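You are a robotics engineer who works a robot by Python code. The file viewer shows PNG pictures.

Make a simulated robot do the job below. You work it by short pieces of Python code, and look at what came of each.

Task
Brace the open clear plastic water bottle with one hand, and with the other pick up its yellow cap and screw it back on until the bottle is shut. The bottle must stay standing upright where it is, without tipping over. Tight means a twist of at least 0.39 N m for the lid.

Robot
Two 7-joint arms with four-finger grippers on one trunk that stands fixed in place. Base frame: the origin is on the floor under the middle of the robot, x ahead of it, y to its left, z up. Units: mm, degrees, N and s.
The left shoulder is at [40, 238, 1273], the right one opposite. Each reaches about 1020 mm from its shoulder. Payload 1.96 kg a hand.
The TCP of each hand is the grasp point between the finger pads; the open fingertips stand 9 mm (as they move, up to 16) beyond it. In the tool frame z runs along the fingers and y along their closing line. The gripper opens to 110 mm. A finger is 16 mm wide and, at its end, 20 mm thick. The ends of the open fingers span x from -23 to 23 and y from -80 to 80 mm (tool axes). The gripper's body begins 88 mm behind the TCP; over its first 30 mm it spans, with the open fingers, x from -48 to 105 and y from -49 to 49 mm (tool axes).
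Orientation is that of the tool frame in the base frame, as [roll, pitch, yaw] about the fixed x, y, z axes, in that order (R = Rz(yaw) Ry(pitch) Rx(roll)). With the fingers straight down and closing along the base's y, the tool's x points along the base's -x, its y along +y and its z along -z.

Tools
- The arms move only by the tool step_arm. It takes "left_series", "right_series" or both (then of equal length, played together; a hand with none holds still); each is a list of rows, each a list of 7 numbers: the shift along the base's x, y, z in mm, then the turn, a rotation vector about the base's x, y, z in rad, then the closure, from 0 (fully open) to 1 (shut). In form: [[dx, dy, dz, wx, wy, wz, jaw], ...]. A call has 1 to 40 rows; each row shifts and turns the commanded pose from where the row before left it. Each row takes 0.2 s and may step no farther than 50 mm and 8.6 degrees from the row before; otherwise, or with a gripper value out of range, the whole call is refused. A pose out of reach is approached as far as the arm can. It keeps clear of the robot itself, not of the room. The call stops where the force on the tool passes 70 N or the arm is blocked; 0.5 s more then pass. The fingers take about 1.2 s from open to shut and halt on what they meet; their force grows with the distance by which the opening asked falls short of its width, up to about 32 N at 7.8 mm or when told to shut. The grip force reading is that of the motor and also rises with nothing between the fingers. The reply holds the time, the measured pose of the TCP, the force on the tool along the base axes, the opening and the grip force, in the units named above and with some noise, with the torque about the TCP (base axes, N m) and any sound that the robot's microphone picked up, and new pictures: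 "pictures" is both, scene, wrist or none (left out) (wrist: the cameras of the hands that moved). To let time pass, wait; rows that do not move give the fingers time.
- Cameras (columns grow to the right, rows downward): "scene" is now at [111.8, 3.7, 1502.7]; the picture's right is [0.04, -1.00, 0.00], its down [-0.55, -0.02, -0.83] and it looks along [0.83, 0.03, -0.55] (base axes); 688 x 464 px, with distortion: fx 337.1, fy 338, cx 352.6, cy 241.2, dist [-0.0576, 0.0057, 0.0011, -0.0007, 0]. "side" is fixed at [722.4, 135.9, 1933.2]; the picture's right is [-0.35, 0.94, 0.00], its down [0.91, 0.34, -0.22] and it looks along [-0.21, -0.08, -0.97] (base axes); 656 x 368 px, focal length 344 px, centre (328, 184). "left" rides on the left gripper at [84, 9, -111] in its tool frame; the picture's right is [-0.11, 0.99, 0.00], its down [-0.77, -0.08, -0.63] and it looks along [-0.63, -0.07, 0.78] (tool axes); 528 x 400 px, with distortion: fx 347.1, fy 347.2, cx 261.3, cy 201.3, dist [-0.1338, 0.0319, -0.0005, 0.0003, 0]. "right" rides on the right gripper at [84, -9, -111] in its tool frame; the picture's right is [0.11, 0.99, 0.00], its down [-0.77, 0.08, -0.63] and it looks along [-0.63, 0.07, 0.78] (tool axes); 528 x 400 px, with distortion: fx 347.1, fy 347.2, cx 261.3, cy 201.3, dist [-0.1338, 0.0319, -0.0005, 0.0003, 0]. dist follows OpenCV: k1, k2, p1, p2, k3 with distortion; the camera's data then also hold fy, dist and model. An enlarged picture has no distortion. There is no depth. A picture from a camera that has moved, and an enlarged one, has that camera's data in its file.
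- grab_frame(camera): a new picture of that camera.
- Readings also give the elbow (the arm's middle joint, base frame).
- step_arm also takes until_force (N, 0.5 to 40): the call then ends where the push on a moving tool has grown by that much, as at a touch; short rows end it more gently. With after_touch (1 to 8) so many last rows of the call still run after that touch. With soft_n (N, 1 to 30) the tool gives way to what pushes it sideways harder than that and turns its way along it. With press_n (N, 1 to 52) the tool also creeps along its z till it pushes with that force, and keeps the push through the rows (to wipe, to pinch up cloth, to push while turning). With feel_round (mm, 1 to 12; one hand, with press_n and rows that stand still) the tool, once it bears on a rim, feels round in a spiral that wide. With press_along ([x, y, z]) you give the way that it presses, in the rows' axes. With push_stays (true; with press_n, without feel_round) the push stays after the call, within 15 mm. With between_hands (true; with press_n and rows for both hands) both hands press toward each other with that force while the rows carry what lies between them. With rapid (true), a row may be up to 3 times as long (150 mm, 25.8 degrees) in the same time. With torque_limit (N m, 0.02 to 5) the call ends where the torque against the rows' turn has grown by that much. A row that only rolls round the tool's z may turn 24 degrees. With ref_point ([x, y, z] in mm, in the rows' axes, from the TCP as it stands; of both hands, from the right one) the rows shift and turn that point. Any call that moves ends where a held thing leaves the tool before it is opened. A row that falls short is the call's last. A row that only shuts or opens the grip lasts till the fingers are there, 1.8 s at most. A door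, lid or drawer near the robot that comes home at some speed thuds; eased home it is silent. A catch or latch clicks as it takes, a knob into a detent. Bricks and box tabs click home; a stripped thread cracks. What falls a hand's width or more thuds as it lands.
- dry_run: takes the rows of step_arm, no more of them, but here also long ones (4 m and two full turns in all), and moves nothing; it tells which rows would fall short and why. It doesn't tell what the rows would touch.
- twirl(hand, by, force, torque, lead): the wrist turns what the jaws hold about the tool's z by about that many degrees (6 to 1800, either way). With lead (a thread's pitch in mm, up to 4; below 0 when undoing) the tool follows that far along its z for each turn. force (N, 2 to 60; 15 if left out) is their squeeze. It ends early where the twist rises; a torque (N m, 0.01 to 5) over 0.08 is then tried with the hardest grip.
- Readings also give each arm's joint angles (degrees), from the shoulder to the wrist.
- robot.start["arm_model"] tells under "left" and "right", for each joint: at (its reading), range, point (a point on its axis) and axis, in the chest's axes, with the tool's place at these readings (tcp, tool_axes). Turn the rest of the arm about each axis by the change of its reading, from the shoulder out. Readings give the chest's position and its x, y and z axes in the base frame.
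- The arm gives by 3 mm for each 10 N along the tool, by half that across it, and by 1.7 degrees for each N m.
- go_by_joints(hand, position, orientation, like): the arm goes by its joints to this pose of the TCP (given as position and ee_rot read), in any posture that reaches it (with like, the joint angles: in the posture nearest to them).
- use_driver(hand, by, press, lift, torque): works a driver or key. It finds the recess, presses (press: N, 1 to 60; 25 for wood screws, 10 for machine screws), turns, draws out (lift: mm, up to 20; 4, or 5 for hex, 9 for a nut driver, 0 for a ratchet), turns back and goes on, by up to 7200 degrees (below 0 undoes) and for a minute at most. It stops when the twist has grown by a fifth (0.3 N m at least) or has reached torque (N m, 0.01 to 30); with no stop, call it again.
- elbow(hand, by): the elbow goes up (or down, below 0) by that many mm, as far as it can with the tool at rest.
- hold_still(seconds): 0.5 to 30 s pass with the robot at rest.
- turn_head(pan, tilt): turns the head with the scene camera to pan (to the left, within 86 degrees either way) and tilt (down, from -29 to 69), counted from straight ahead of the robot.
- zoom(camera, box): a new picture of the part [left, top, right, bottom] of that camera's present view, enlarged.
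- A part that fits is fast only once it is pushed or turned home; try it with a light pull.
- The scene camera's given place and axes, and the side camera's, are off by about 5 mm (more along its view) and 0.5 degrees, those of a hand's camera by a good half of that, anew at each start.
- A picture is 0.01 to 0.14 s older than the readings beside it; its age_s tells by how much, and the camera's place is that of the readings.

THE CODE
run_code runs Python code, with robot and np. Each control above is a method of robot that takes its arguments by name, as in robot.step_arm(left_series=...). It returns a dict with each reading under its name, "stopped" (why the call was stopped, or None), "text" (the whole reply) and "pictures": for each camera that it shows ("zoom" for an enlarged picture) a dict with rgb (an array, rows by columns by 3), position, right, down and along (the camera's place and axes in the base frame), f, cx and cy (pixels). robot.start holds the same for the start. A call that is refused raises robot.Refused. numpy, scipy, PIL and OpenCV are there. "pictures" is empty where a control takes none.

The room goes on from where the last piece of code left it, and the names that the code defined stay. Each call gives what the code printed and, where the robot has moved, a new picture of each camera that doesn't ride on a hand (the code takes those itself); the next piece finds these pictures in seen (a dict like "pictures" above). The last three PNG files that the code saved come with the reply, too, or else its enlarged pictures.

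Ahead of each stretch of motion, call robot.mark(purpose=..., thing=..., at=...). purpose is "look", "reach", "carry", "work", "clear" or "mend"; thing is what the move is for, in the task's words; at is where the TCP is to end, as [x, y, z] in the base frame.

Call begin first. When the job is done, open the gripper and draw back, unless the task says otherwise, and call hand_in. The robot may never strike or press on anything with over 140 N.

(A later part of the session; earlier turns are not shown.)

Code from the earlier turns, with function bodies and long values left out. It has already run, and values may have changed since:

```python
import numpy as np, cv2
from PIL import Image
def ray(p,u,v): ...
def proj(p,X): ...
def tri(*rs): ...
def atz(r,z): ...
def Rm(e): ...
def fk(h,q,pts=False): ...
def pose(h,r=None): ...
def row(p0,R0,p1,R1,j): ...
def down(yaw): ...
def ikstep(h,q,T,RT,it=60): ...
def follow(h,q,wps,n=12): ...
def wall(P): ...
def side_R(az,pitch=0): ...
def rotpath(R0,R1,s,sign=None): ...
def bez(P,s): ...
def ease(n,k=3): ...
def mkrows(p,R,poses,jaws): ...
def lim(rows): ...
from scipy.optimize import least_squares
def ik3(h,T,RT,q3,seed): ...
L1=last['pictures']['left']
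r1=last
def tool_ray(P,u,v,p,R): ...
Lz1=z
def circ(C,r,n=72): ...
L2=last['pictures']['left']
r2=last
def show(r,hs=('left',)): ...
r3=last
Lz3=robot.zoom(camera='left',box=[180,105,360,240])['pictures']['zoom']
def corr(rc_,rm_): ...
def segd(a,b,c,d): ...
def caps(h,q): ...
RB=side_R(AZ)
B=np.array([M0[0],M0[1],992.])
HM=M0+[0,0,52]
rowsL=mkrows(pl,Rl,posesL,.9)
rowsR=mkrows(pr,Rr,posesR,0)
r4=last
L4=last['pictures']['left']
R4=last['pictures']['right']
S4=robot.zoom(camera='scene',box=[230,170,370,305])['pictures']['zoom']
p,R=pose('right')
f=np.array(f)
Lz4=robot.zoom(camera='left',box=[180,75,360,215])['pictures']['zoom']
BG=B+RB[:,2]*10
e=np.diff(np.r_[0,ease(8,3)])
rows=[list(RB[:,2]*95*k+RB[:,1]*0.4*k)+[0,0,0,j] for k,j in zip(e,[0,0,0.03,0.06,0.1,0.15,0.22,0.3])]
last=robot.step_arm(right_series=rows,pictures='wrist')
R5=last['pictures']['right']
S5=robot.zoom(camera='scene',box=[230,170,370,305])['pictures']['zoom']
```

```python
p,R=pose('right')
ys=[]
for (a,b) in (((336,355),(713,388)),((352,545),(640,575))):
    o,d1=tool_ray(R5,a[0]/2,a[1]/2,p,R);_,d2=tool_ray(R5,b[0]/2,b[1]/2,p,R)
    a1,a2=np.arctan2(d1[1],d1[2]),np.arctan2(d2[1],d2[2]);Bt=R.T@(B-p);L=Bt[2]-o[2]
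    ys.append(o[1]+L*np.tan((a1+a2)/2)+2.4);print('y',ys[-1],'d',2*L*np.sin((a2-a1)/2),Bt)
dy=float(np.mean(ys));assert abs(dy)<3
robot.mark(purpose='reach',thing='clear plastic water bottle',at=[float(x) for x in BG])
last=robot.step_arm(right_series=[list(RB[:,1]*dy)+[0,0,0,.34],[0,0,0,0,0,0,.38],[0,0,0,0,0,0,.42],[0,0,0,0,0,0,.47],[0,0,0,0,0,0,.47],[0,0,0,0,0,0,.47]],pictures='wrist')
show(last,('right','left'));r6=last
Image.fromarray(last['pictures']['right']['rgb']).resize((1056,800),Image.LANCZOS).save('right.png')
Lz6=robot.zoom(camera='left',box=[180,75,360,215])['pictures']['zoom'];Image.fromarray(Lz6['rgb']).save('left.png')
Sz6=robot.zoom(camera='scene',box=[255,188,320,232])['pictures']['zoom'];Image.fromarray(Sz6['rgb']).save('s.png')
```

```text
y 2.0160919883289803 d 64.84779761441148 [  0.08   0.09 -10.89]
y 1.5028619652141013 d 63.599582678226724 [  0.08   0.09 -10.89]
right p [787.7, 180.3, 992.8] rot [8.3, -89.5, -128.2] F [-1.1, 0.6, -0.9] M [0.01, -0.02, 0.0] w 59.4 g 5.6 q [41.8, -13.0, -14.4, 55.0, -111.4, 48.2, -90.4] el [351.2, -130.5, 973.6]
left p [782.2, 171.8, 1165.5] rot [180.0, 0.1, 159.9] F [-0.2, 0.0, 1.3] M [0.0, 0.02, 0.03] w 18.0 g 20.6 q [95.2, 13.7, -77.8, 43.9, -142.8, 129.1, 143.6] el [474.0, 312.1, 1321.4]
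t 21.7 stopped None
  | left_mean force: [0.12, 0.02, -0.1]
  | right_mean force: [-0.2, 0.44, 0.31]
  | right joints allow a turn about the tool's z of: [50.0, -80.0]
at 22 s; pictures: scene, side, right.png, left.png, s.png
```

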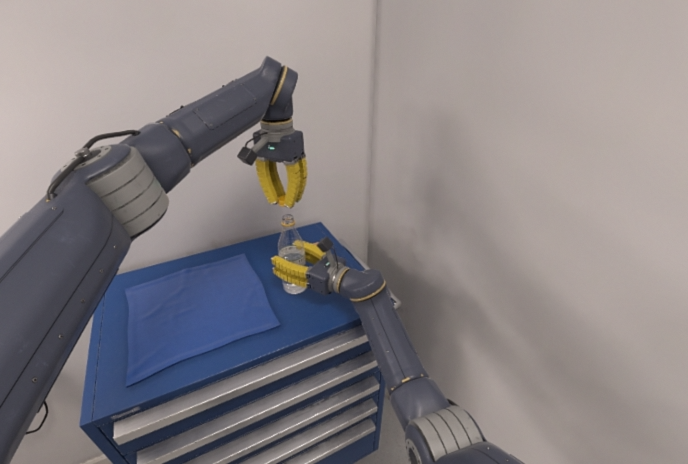

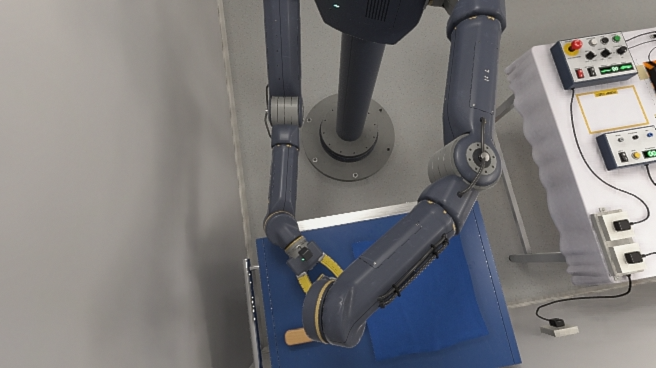

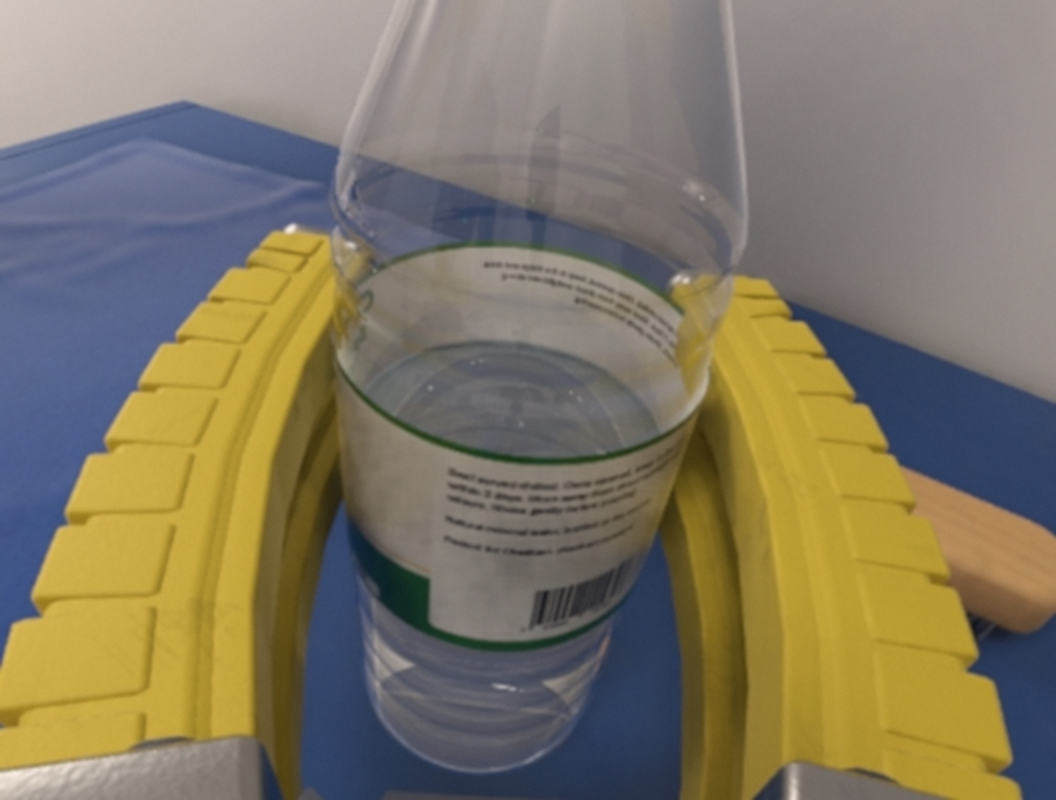

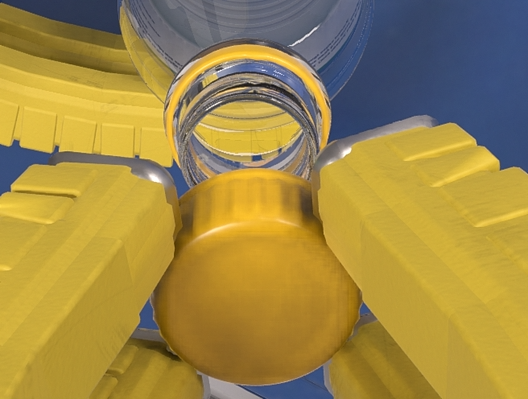

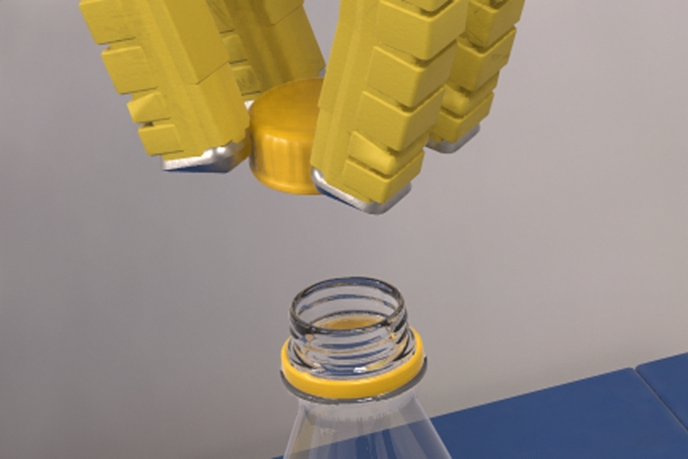

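```python
JR=.53
last=robot.step_arm(right_series=[[0,0,0,0,0,0,JR],[0,0,0,0,0,0,JR]],pictures='wrist')
show(last,('right','left'));r7=last
R7=last['pictures']['right']
Image.fromarray(R7['rgb']).resize((1056,800),Image.LANCZOS).save('right.png')
Lz7=robot.zoom(camera='left',box=[180,75,360,215])['pictures']['zoom'];Image.fromarray(Lz7['rgb']).resize((1056,800),Image.LANCZOS).save('left.png')
Sz7=robot.zoom(camera='scene',box=[255,188,320,232])['pictures']['zoom'];Image.fromarray(Sz7['rgb']).save('s.png')
```

```text
right p [787.9, 180.3, 992.9] rot [-31.6, -89.6, -88.2] F [0.5, 0.3, 0.0] M [0.07, -0.1, 0.02] w 57.5 g 16.9 q [41.8, -13.0, -14.5, 55.0, -111.6, 48.2, -90.0] el [351.2, -130.5, 973.6]
left p [782.3, 171.8, 1165.5] rot [180.0, 0.1, 159.9] F [0.6, -0.5, 0.0] M [0.0, 0.02, 0.0] w 18.0 g 20.7 q [95.2, 13.7, -77.8, 44.0, -142.8, 129.1, 143.6] el [474.0, 312.1, 1321.4]
t 23.0 stopped None
  | left_mean force: [-0.15, 0.13, 0.0]
  | right_mean force: [0.14, 0.33, -0.05]
  | right joints allow a turn about the tool's z of: [50.0, -80.0]
at 23 s; pictures: scene, side, right.png, left.png, s.png
```

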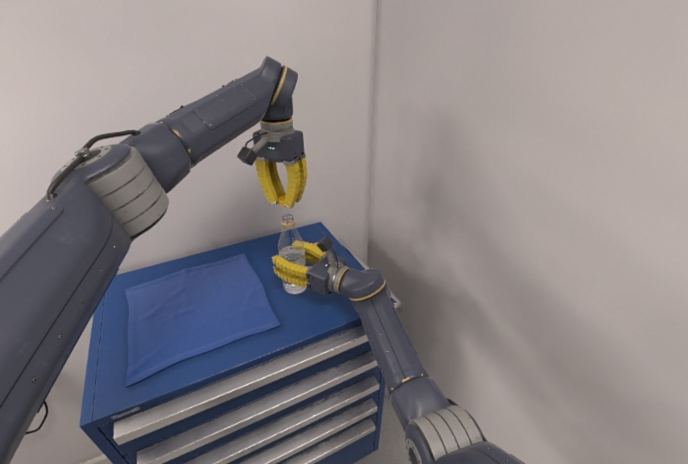

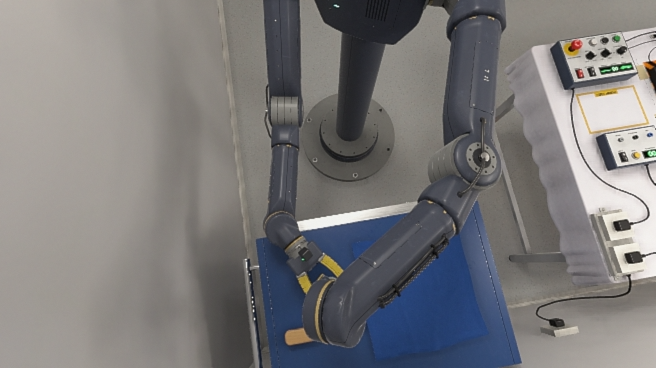

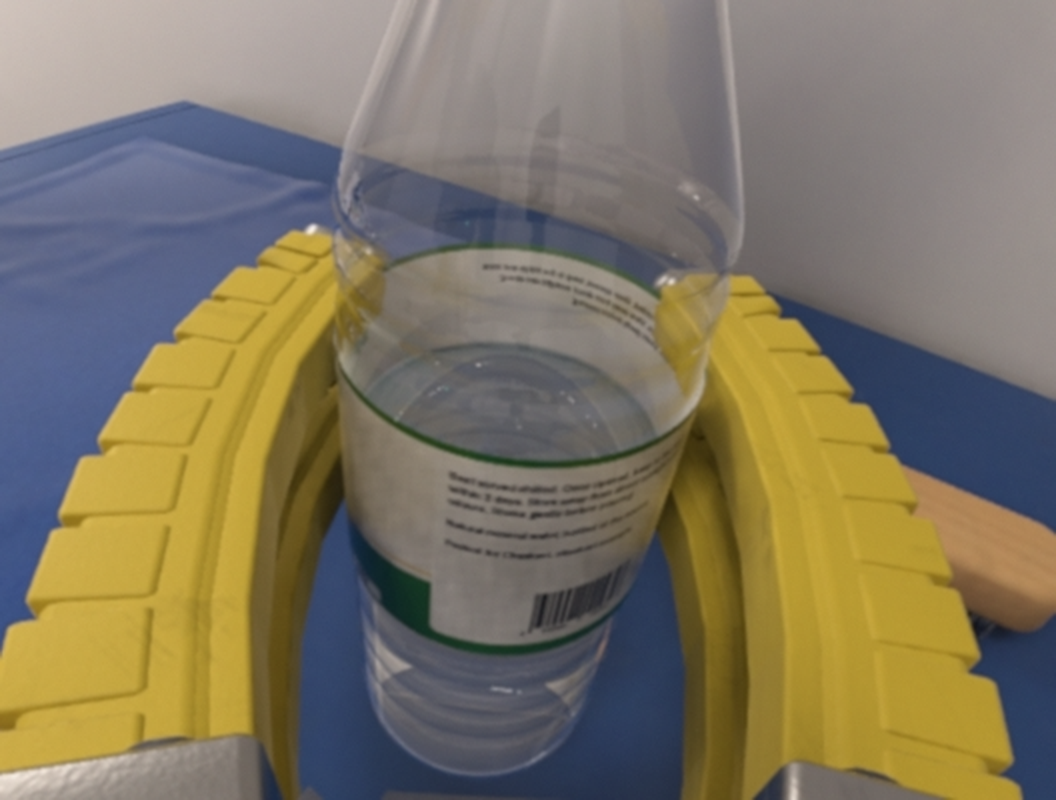

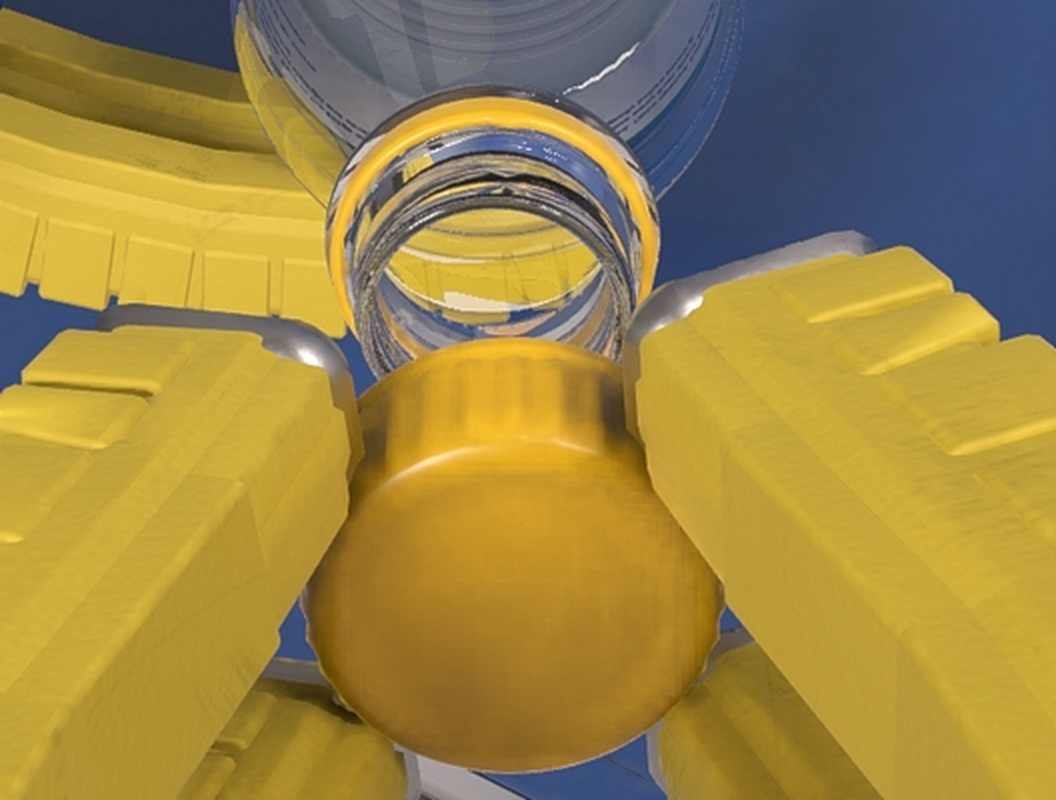

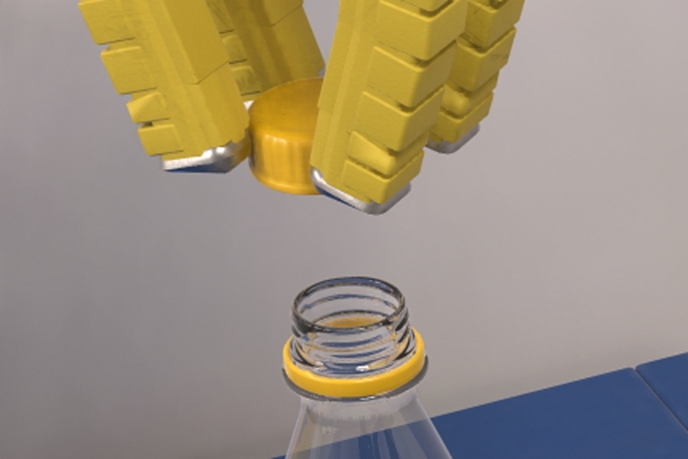

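```python
p,R=pose('left')
p3,R3_=pose('left',r3)
ot,dt=tool_ray(Lz3,258,229,p3,R3_)
capT=np.array([0,0,3.])
offT=(capT-ot)-dt*((capT-ot)@dt);print('left cam offset',offT)
def lray(P,u,v,R):
    o,d=ray(P,u,v);return o+R@offT,d
o,d=ray(Sz7,323,136.5);Cm=p+R@[0,0,10];offS=(Cm-o)-d*((Cm-o)@d);print('scene offset',offS)
def sray(P,u,v):
    o,d=ray(P,u,v);return o+offS,d
a=lray(Lz7,498/2,312/2,R);b=sray(Sz7,349,303)
M1,res=tri(a,b);print(M1,res)
for z in (1110,1113,1116,1119):print(z,atz(a,z),atz(b,z))
def over(P,items,off,name,k=2):
    im=cv2.resize(P['rgb'],None,fx=k,fy=k,interpolation=cv2.INTER_CUBIC)
    for C,r,col in items:
        for u,v in proj(P,circ(np.array(C)-off,r,60)):cv2.circle(im,(int(round(u*k)),int(round(v*k))),1,col,-1)
    Image.fromarray(im).save(name)
it=[(M1,12.5,(255,0,0)),(M1-[0,0,16],16.5,(0,255,0)),(p+R@[0,0,17],16,(255,0,255)),(p+R@[0,0,5],16,(255,0,255))]
over(Lz7,it,R@offT,'left.png');over(Sz7,it,offS,'s.png')
```

```text
left cam offset [-0.74 -4.95 -0.79]
scene offset [-1.37 -9.21 -7.52]
[ 780.47  169.52 1115.87] [0.6, 0.6]
1110 [ 783.54  167.75 1110.  ] [ 790.21  172.6  1110.  ]
1113 [ 782.14  168.4  1113.  ] [ 784.92  171.21 1113.  ]
1116 [ 780.75  169.04 1116.  ] [ 779.62  169.82 1116.  ]
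1119 [ 779.35  169.68 1119.  ] [ 774.33  168.43 1119.  ]
at 23 s; pictures: left.png, s.png
```

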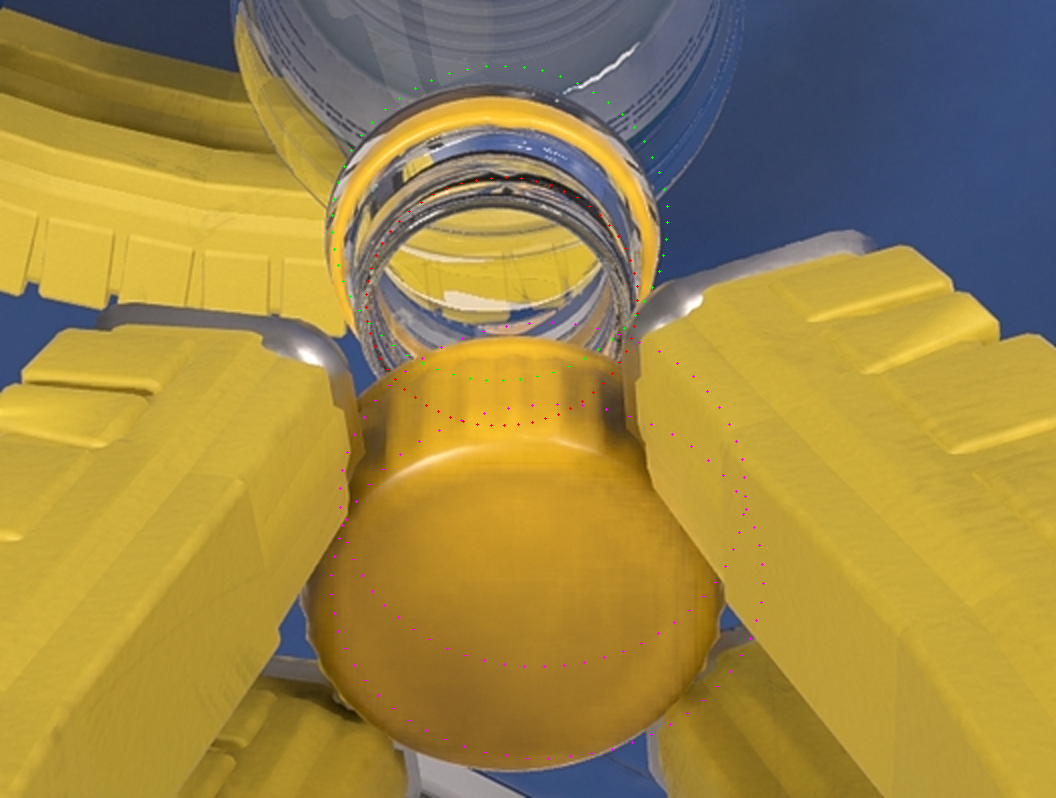

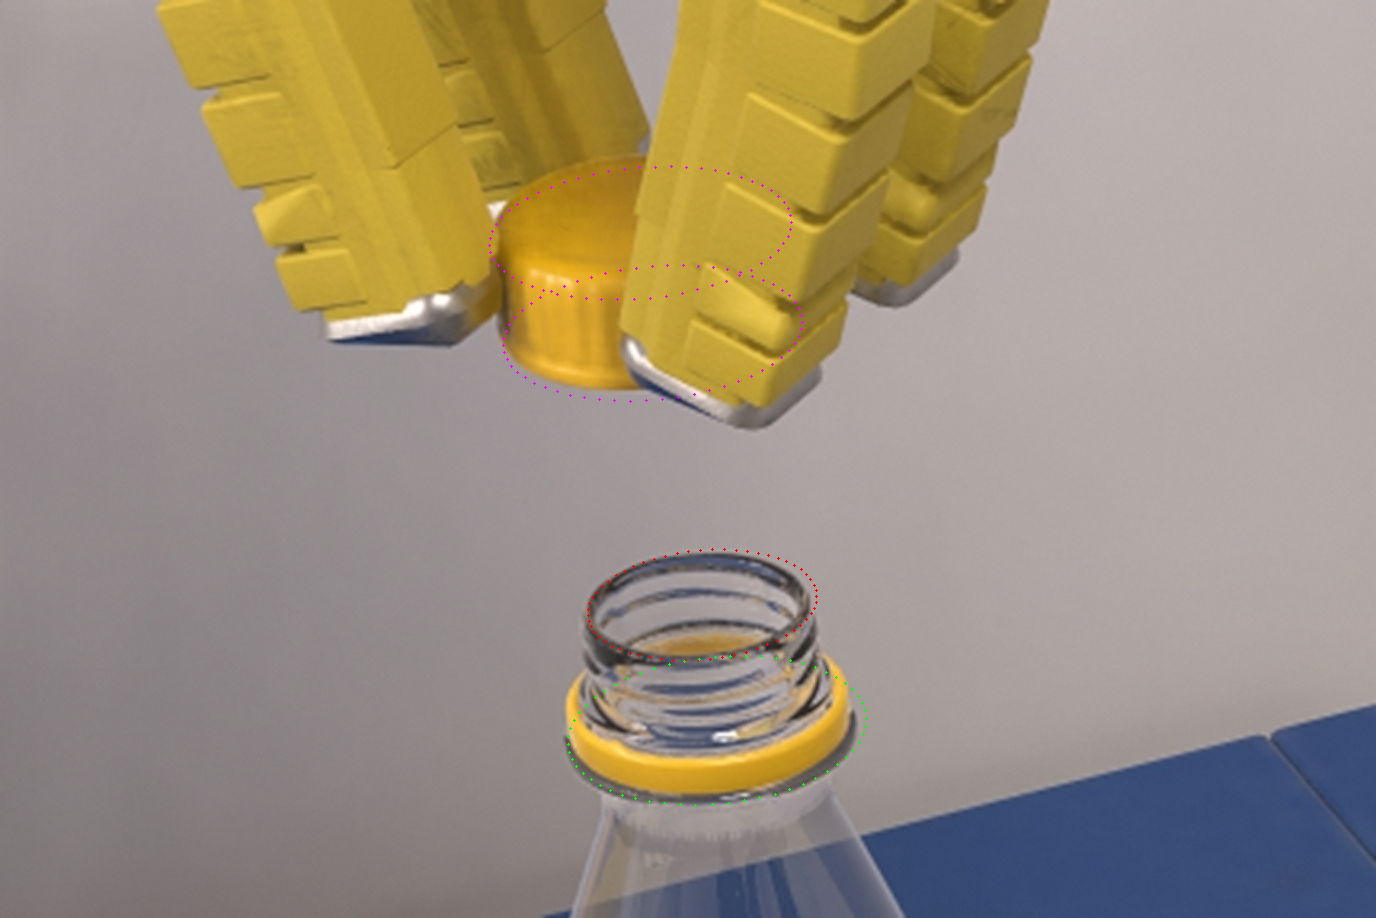

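```python
for P,r in ((L1,r1),(Lz1,r1),(L2,r2),(Lz3,r3),(L4,r4),(Lz4,r4),(Lz7,r7)):
    pp,RR=pose('left',r);print(RR.T@(P['position']-pp),(RR.T@P['along']*1000).round(0),(RR.T@P['right']*1000).round(0),P['f'],P['cx'],P['cy'])
def fitc(P,pts,z):
    Q=np.array([atz(ray(P,u,v),z)[:2] for u,v in pts])
    s=least_squares(lambda x:np.linalg.norm(Q-x[:2],axis=1)-x[2],np.r_[Q.mean(0),15])
    return s.x,np.abs(s.fun).max()
capb=np.array([(370,392),(400,366),(450,344),(510,337),(560,342),(610,360)])/2
capt=np.array([(302,600),(312,655),(345,705),(420,755),(510,772),(600,755),(665,712),(708,660),(724,595)])/2
fl=np.array([(325,245),(335,185),(365,140),(420,100),(495,85),(570,100),(625,143),(652,190),(661,240),(654,290),(336,300)])/2
print('p',p)
print('cap bottom',fitc(Lz7,capb,p[2]-16),'cap top',fitc(Lz7,capt,p[2]-4))
for z in (1096,1100,1104):print('flange',z,fitc(Lz7,fl,z))
```

```text
[  83.75    8.31 -112.6 ] [-624.  -66.  778.] [-105.  994.    0.] 347.1 261.3 201.3
[  83.75    8.31 -112.6 ] [-624.  -66.  778.] [-105.  994.    0.] 1689.1 245.6 576.0
[  82.75    9.89 -111.33] [-626.  -66.  777.] [-104.  995.    1.] 347.1 261.3 201.3
[  84.13   10.84 -111.56] [-627.  -66.  776.] [-105.  995.   -0.] 998.6 238.1 284.5
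[  83.47    8.36 -111.55] [-626.  -65.  777.] [-106.  994.   -2.] 347.1 261.3 201.3
[  83.47    8.36 -111.55] [-626.  -65.  777.] [-106.  994.   -2.] 964.3 238.8 360.6
[  83.6     8.42 -111.55] [-626.  -65.  777.] [-106.  994.   -2.] 964.3 238.8 360.6
p [ 782.3  171.8 1165.5]
cap bottom (array([780.85, 174.93,  14.37]), np.float64(0.08198315095696351)) cap top (array([782.5 , 174.2 ,  15.47]), np.float64(0.2488511463398968))
flange 1096 (array([784.29, 172.36,  16.99]), np.float64(0.1055483899899805))
flange 1100 (array([782.57, 173.16,  16.61]), np.float64(0.1032145395480164))
flange 1104 (array([780.85, 173.96,  16.23]), np.float64(0.10088068907435499))
at 23 s; pictures: none, as the robot has not moved
```

```python
JL=.9;JR=.57
robot.mark(purpose='carry',thing='yellow cap',at=[783.3,170.5,1124])
e=np.diff(np.r_[0,ease(5,2)])
last=robot.step_arm(left_series=[[1.0*k,-1.3*k,-31*k,0,0,0,JL] for k in e],right_series=[[0,0,0,0,0,0,JR]]*5,pictures='wrist')
show(last,('left','right'));r8=last
Lz8=robot.zoom(camera='left',box=[200,100,335,215])['pictures']['zoom'];Image.fromarray(Lz8['rgb']).resize((1056,800),Image.LANCZOS).save('left.png')
Sz8=robot.zoom(camera='scene',box=[258,195,316,234])['pictures']['zoom'];Image.fromarray(Sz8['rgb']).resize((1376,918),Image.LANCZOS).save('s.png')
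print(Lz8['position']-Lz7['position'])
```

```text
left p [783.1, 170.0, 1135.8] rot [179.8, 0.2, 159.9] F [-0.3, 0.3, 0.1] M [0.0, 0.0, 0.01] w 18.0 g 21.0 q [92.5, 14.2, -76.9, 45.6, -143.1, 126.7, 145.9] el [474.4, 316.0, 1298.2]
right p [787.8, 180.4, 992.9] rot [-25.2, -89.7, -94.6] F [0.5, -0.4, 0.6] M [0.06, -0.02, 0.03] w 56.5 g 26.5 q [41.8, -13.0, -14.5, 55.0, -111.5, 48.2, -90.0] el [351.2, -130.5, 973.6]
t 24.4 stopped None
  | left joints allow a turn about the tool's z of: [320.0, -30.0]
  | right joints allow a turn about the tool's z of: [50.0, -80.0]
[  1.9  -0.5 -29.7]
at 24 s; pictures: scene, side, left.png, s.png
```

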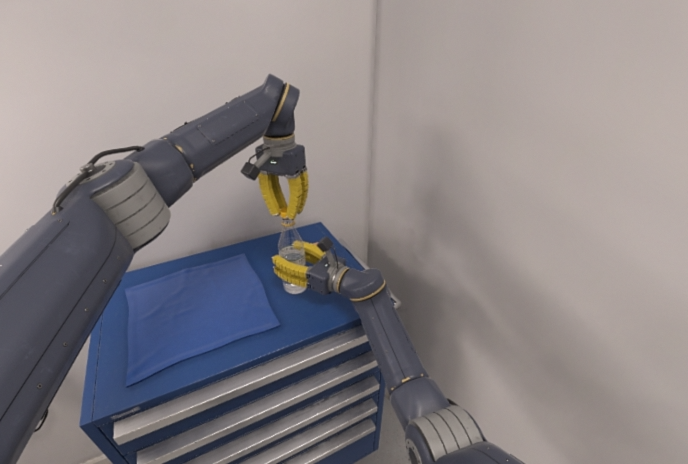

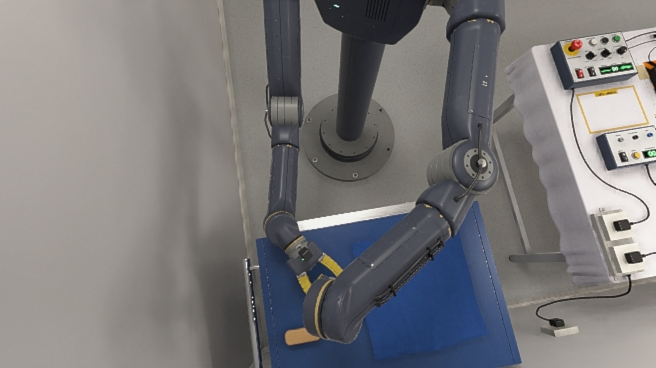

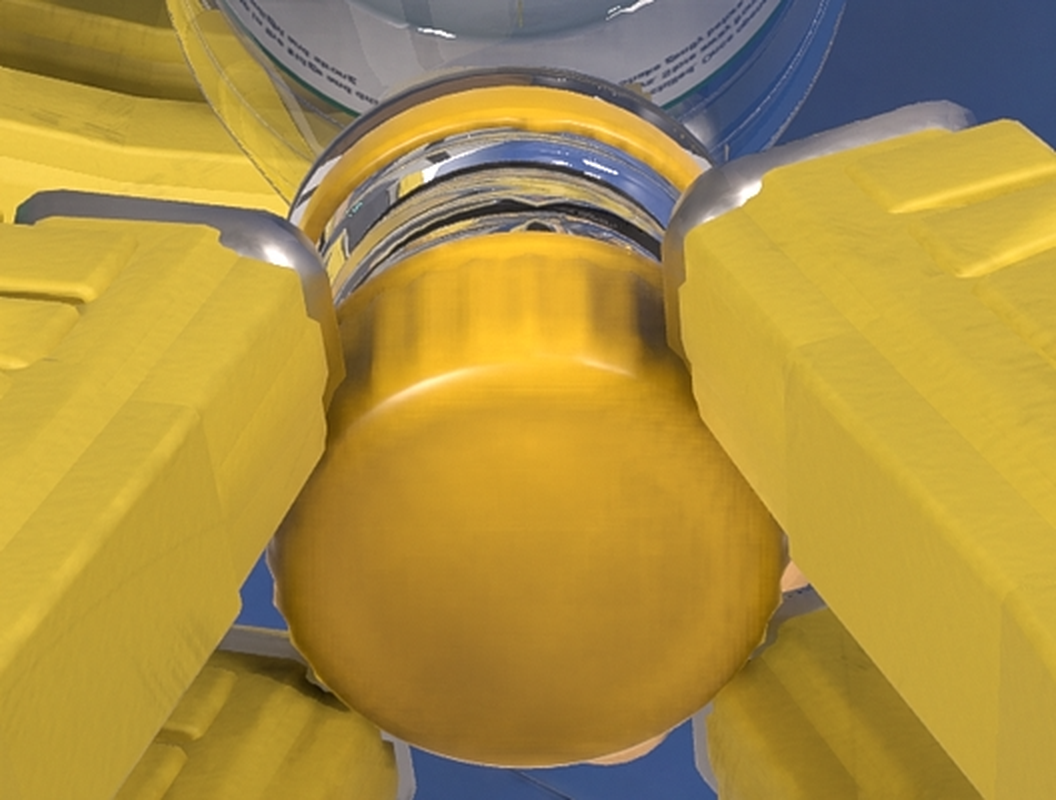

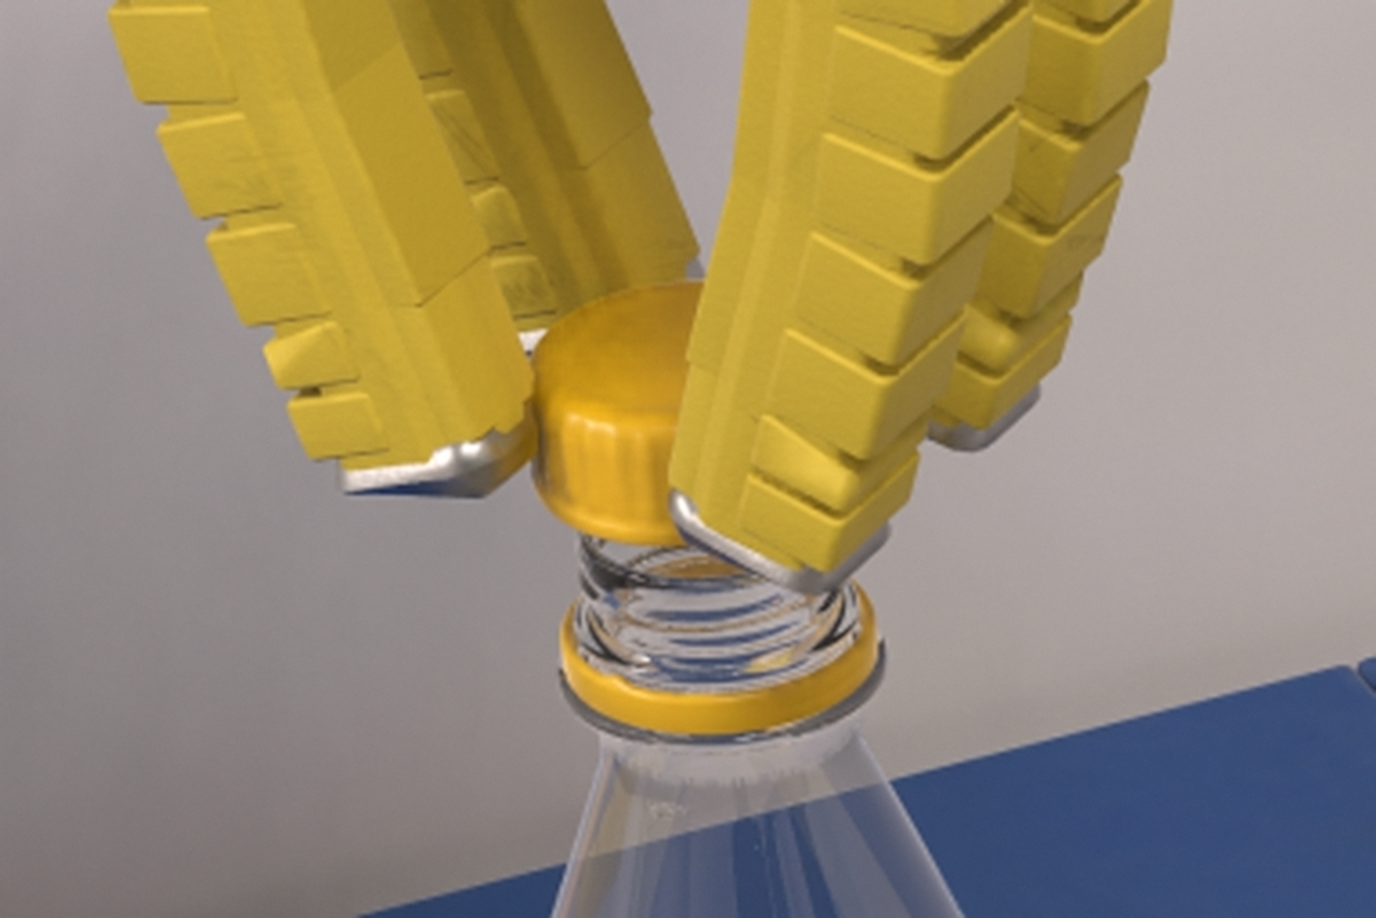

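```python
p,R=pose('left')
def fitr(P,pts,z,r,off=np.zeros(3)):
    Q=np.array([atz((ray(P,u,v)[0]+off,ray(P,u,v)[1]),z)[:2] for u,v in pts])
    s=least_squares(lambda x:np.linalg.norm(Q-x,axis=1)-r,[783,172.])
    return s.x,round(np.abs(s.fun).max(),2)
capt=np.array([(266,550),(278,620),(320,685),(410,745),(525,766),(630,748),(710,698),(768,628),(788,545)])/2
capb=np.array([(345,300),(400,262),(460,238),(530,231),(600,241),(655,262)])/2
fl=np.array([(290,210),(320,157),(370,110),(440,76),(515,66),(590,77),(660,110),(710,155)])/2
print('left: cap top',fitc(Lz8,capt,p[2]-4),'bottom',fitr(Lz8,capb,p[2]-16,15.5))
for z in (1097,1099):print('flange',z,fitr(Lz8,fl,z,16.7))
sb=np.array([(532,475),(545,508),(580,532),(630,543),(680,545)])/2
sf=np.array([(558,680),(575,715),(620,737),(690,745),(770,735),(840,710),(875,680),(886,650)])/2
print('scene: cap bottom',fitr(Sz8,sb,p[2]-16,15.7,offS))
for z in (1097,1099):print('flange',z,fitr(Sz8,sf,z,16.5,offS))
```

```text
left: cap top (array([784.45, 174.  ,  15.56]), np.float64(0.19324854513126155)) bottom (array([784.  , 174.33]), np.float64(0.08))
flange 1097 (array([784.65, 173.6 ]), np.float64(0.14))
flange 1099 (array([783.9 , 173.97]), np.float64(0.07))
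scene: cap bottom (array([783.49, 171.88]), np.float64(0.14))
flange 1097 (array([784.96, 172.02]), np.float64(0.48))
flange 1099 (array([781.68, 171.16]), np.float64(0.55))
at 24 s; pictures: none, as the robot has not moved
```

```python
robot.mark(purpose='carry',thing='yellow cap',at=[783.1,170,1123])
last=robot.step_arm(left_series=[[0,0,-2,0,0,0,JL]]*3+[[0,0,-1.2,0,0,0,JL]]*10,until_force=4,pictures='wrist')
show(last,('left','right'));r9=last
def look():
    global Lz,Sz,Rz
    Lz=robot.zoom(camera='left',box=[200,100,335,215])['pictures']['zoom'];Image.fromarray(Lz['rgb']).save('left.png')
    Sz=robot.zoom(camera='scene',box=[258,195,316,234])['pictures']['zoom'];Image.fromarray(Sz['rgb']).resize((1376,918),Image.LANCZOS).save('s.png')
    Rz=robot.grab_frame(camera='right')['pictures']['right'];Image.fromarray(Rz['rgb']).save('right.png')
look()
```

```text
left p [782.8, 171.0, 1122.2] rot [179.8, 0.1, 159.9] F [0.7, 0.4, 1.0] M [0.01, -0.03, -0.01] w 18.0 g 21.5 q [91.3, 14.4, -76.5, 46.3, -143.1, 125.7, 146.8] el [477.1, 317.2, 1290.1]
right p [787.8, 180.2, 992.9] rot [-10.1, -89.6, -109.8] F [-1.0, -0.3, 0.0] M [0.06, -0.07, 0.02] w 56.5 g 26.2 q [41.8, -13.0, -14.4, 55.0, -111.4, 48.2, -90.3] el [351.2, -130.5, 973.6]
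t 27.1 stopped stopped in row 11 (left hand): the force on the tool changed by as much as was asked; the commanded pose now lies on the row's line, as far along as the tool got
  | left joints allow a turn about the tool's z of: [330.0, -30.0]
  | stopped in row 11 (left hand): the force on the tool changed by as much as was asked; the commanded pose now lies on the row's line, as far along as the tool got
at 27 s; pictures: scene, side, left.png, s.png, right.png
```

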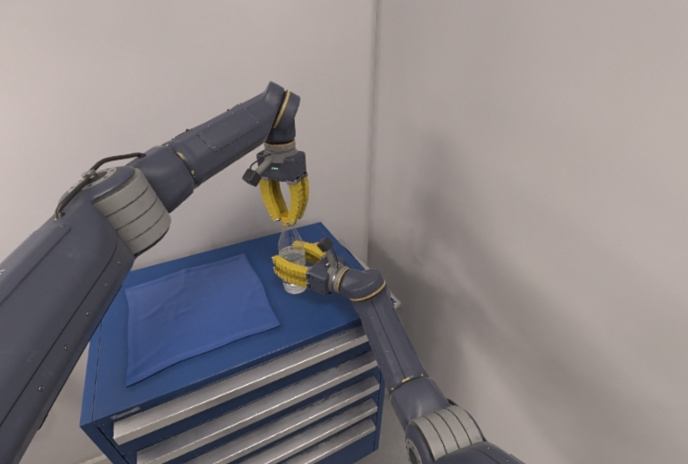

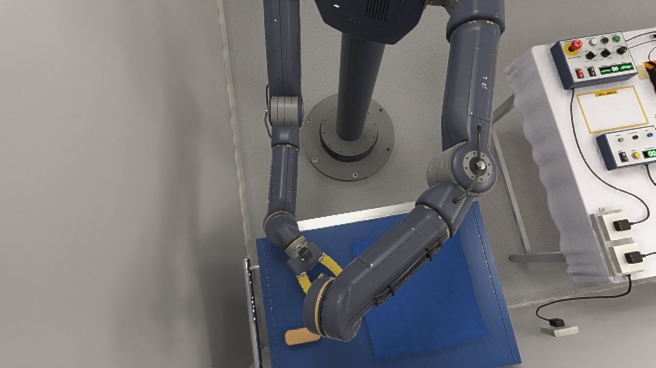

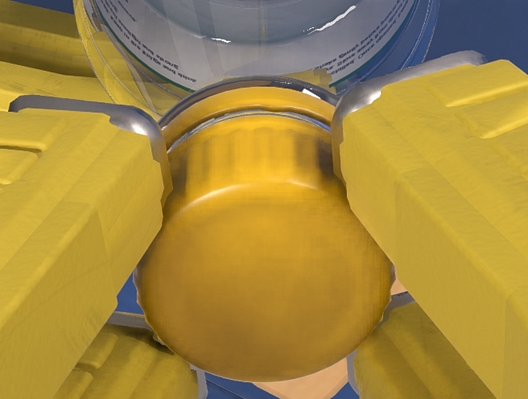

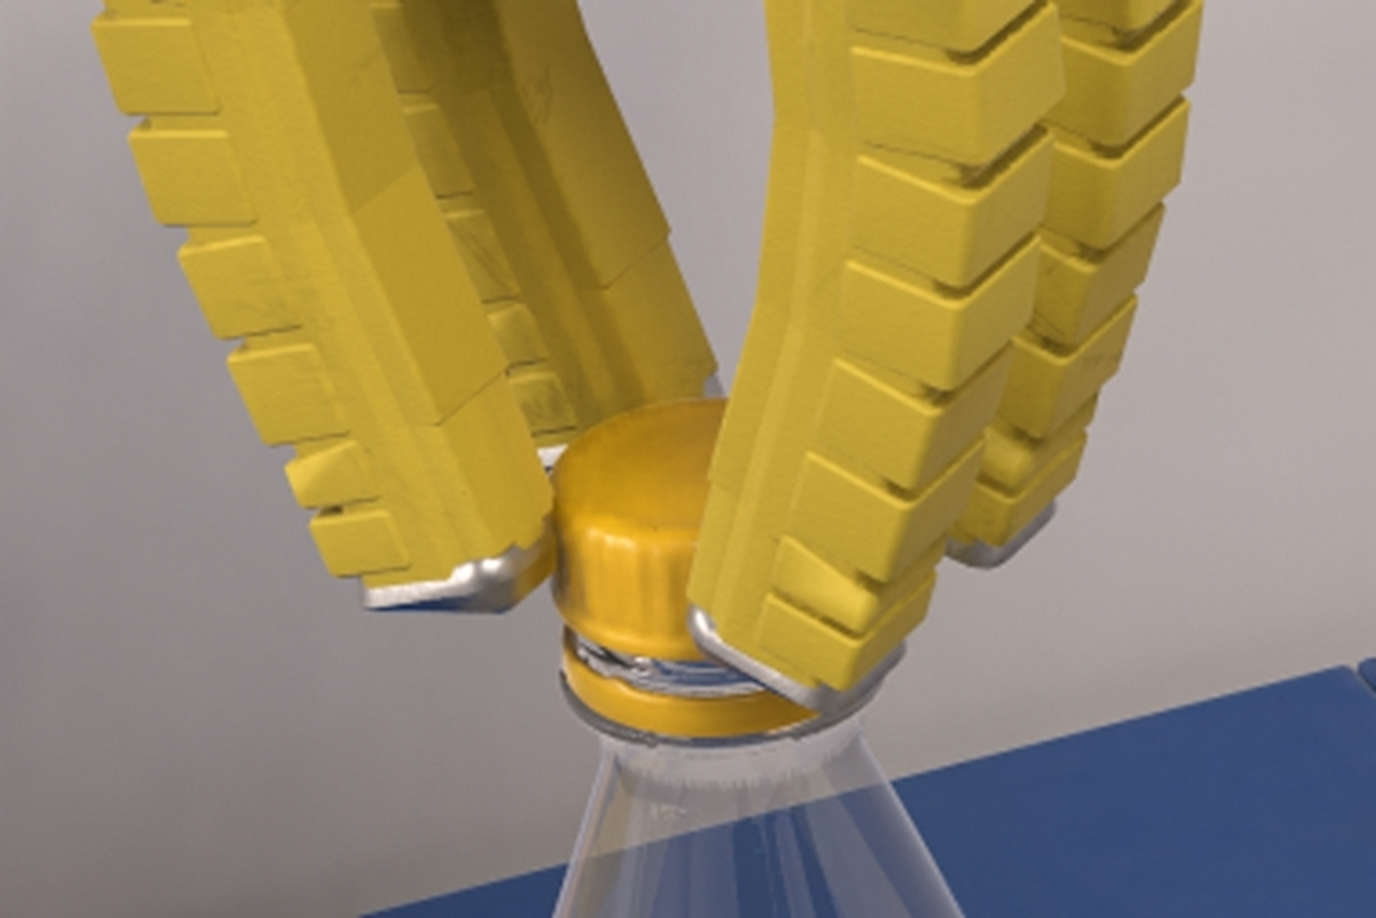

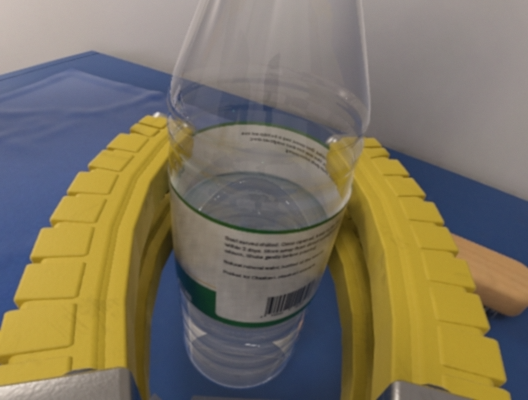

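```python
def turn(degs,j): return [[0,0,0,0,0,-float(np.radians(d)),j] for d in degs]
rows=turn([4,8]+[12]*18+[8,4],JL)
print(robot.dry_run(left_series=rows+turn([8]*10,JL))['text'])
robot.mark(purpose='work',thing='yellow cap',at=[783,171,1119])
last=robot.step_arm(left_series=rows,press_n=5,torque_limit=0.35,pictures='wrist')
show(last,('left','right'));r10=last
look()
```

```text
every row is in reach
left p [783.1, 171.5, 1119.9] rot [-179.9, 0.0, -79.6] F [-0.6, -0.4, 5.9] M [-0.03, 0.06, 0.03] w 18.5 g 22.6 q [100.5, 14.4, -103.8, 46.2, -109.6, 108.1, -83.8] el [472.2, 318.2, 1345.3]
right p [788.0, 180.2, 992.9] rot [-30.7, -89.7, -89.3] F [-0.1, 0.1, -0.6] M [0.01, -0.05, -0.03] w 56.5 g 26.3 q [41.8, -13.0, -14.5, 55.0, -111.5, 48.1, -90.0] el [351.2, -130.5, 973.6]
t 32.0 stopped None
  | left joints allow a turn about the tool's z of: [90.0, -270.0]
at 32 s; pictures: scene, side, left.png, s.png, right.png
```

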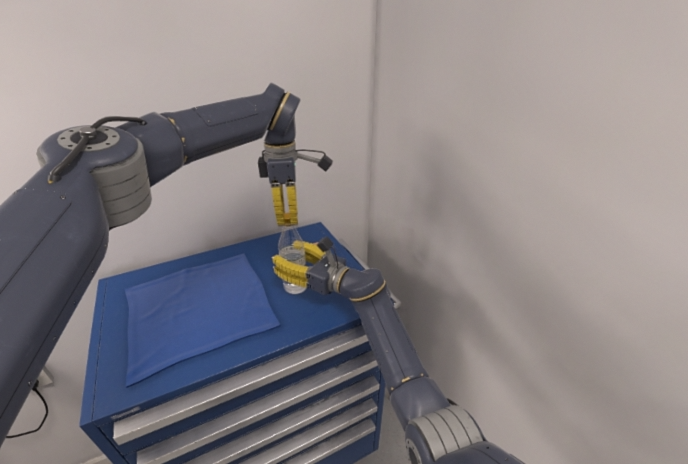

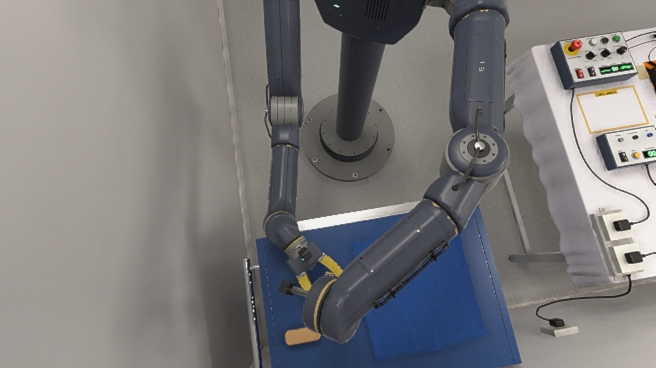

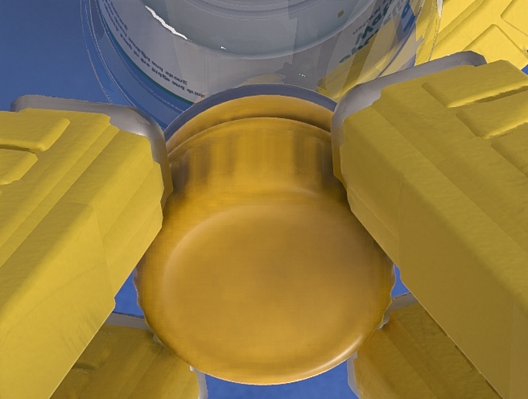

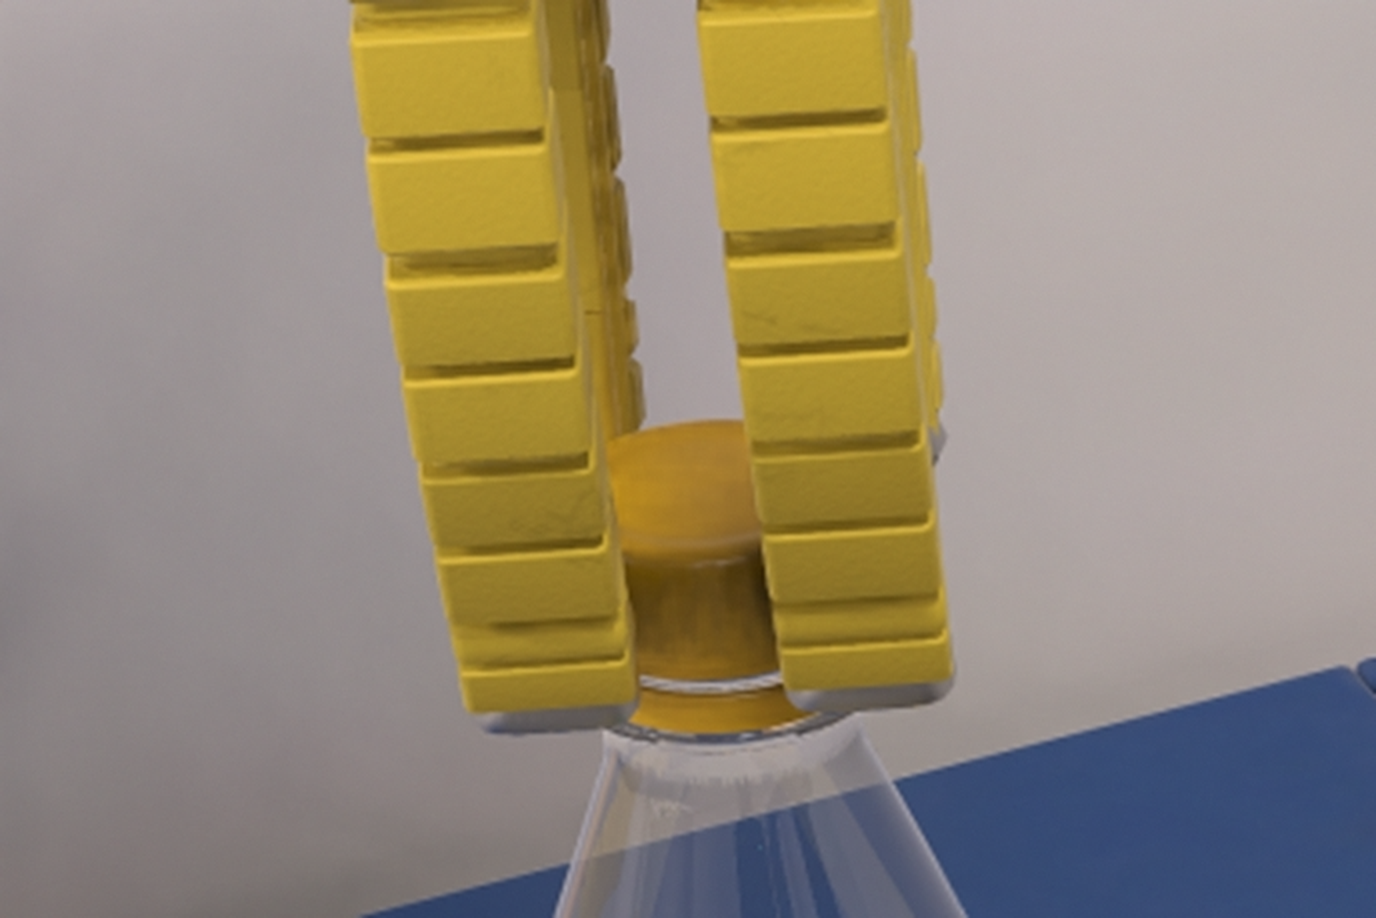

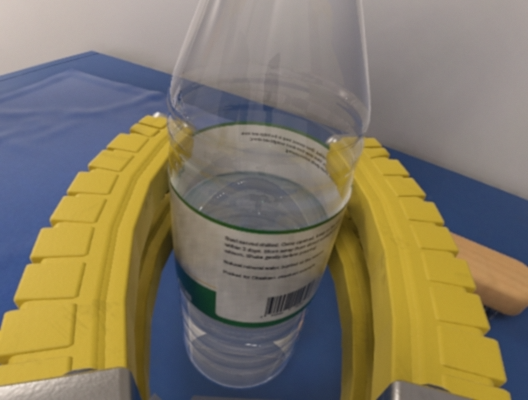

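```python
JL=1.0
rows=turn([4]+[6]*13+[2],JL)
print(robot.dry_run(left_series=rows)['text'])
robot.mark(purpose='work',thing='yellow cap',at=[783,171,1119])
last=robot.step_arm(left_series=rows,press_n=4,torque_limit=0.5,pictures='wrist')
show(last,('left','right'));r11=last
look()
```

```text
every row is in reach
left p [782.8, 172.3, 1119.6] rot [-179.8, -0.1, -101.3] F [-0.1, -0.8, 1.3] M [0.02, -0.01, -0.2] w 17.3 g 33.3 q [101.1, 14.6, -105.3, 46.8, -107.7, 106.9, -104.8] el [469.6, 319.9, 1347.1]
right p [787.9, 180.7, 992.9] rot [-12.1, -89.7, -108.4] F [0.0, 1.8, 0.6] M [0.06, -0.04, 0.24] w 56.5 g 26.6 q [41.5, -13.1, -14.5, 55.4, -111.9, 47.5, -89.5] el [350.1, -129.5, 969.4]
t 33.6 stopped stopped in row 5 (left hand): the torque grew by the amount asked; the commanded pose is now the measured one
  | left joints allow a turn about the tool's z of: [60.0, -290.0]
  | stopped in row 5 (left hand): the torque grew by the amount asked; the commanded pose is now the measured one
at 34 s; pictures: scene, side, left.png, s.png, right.png
```

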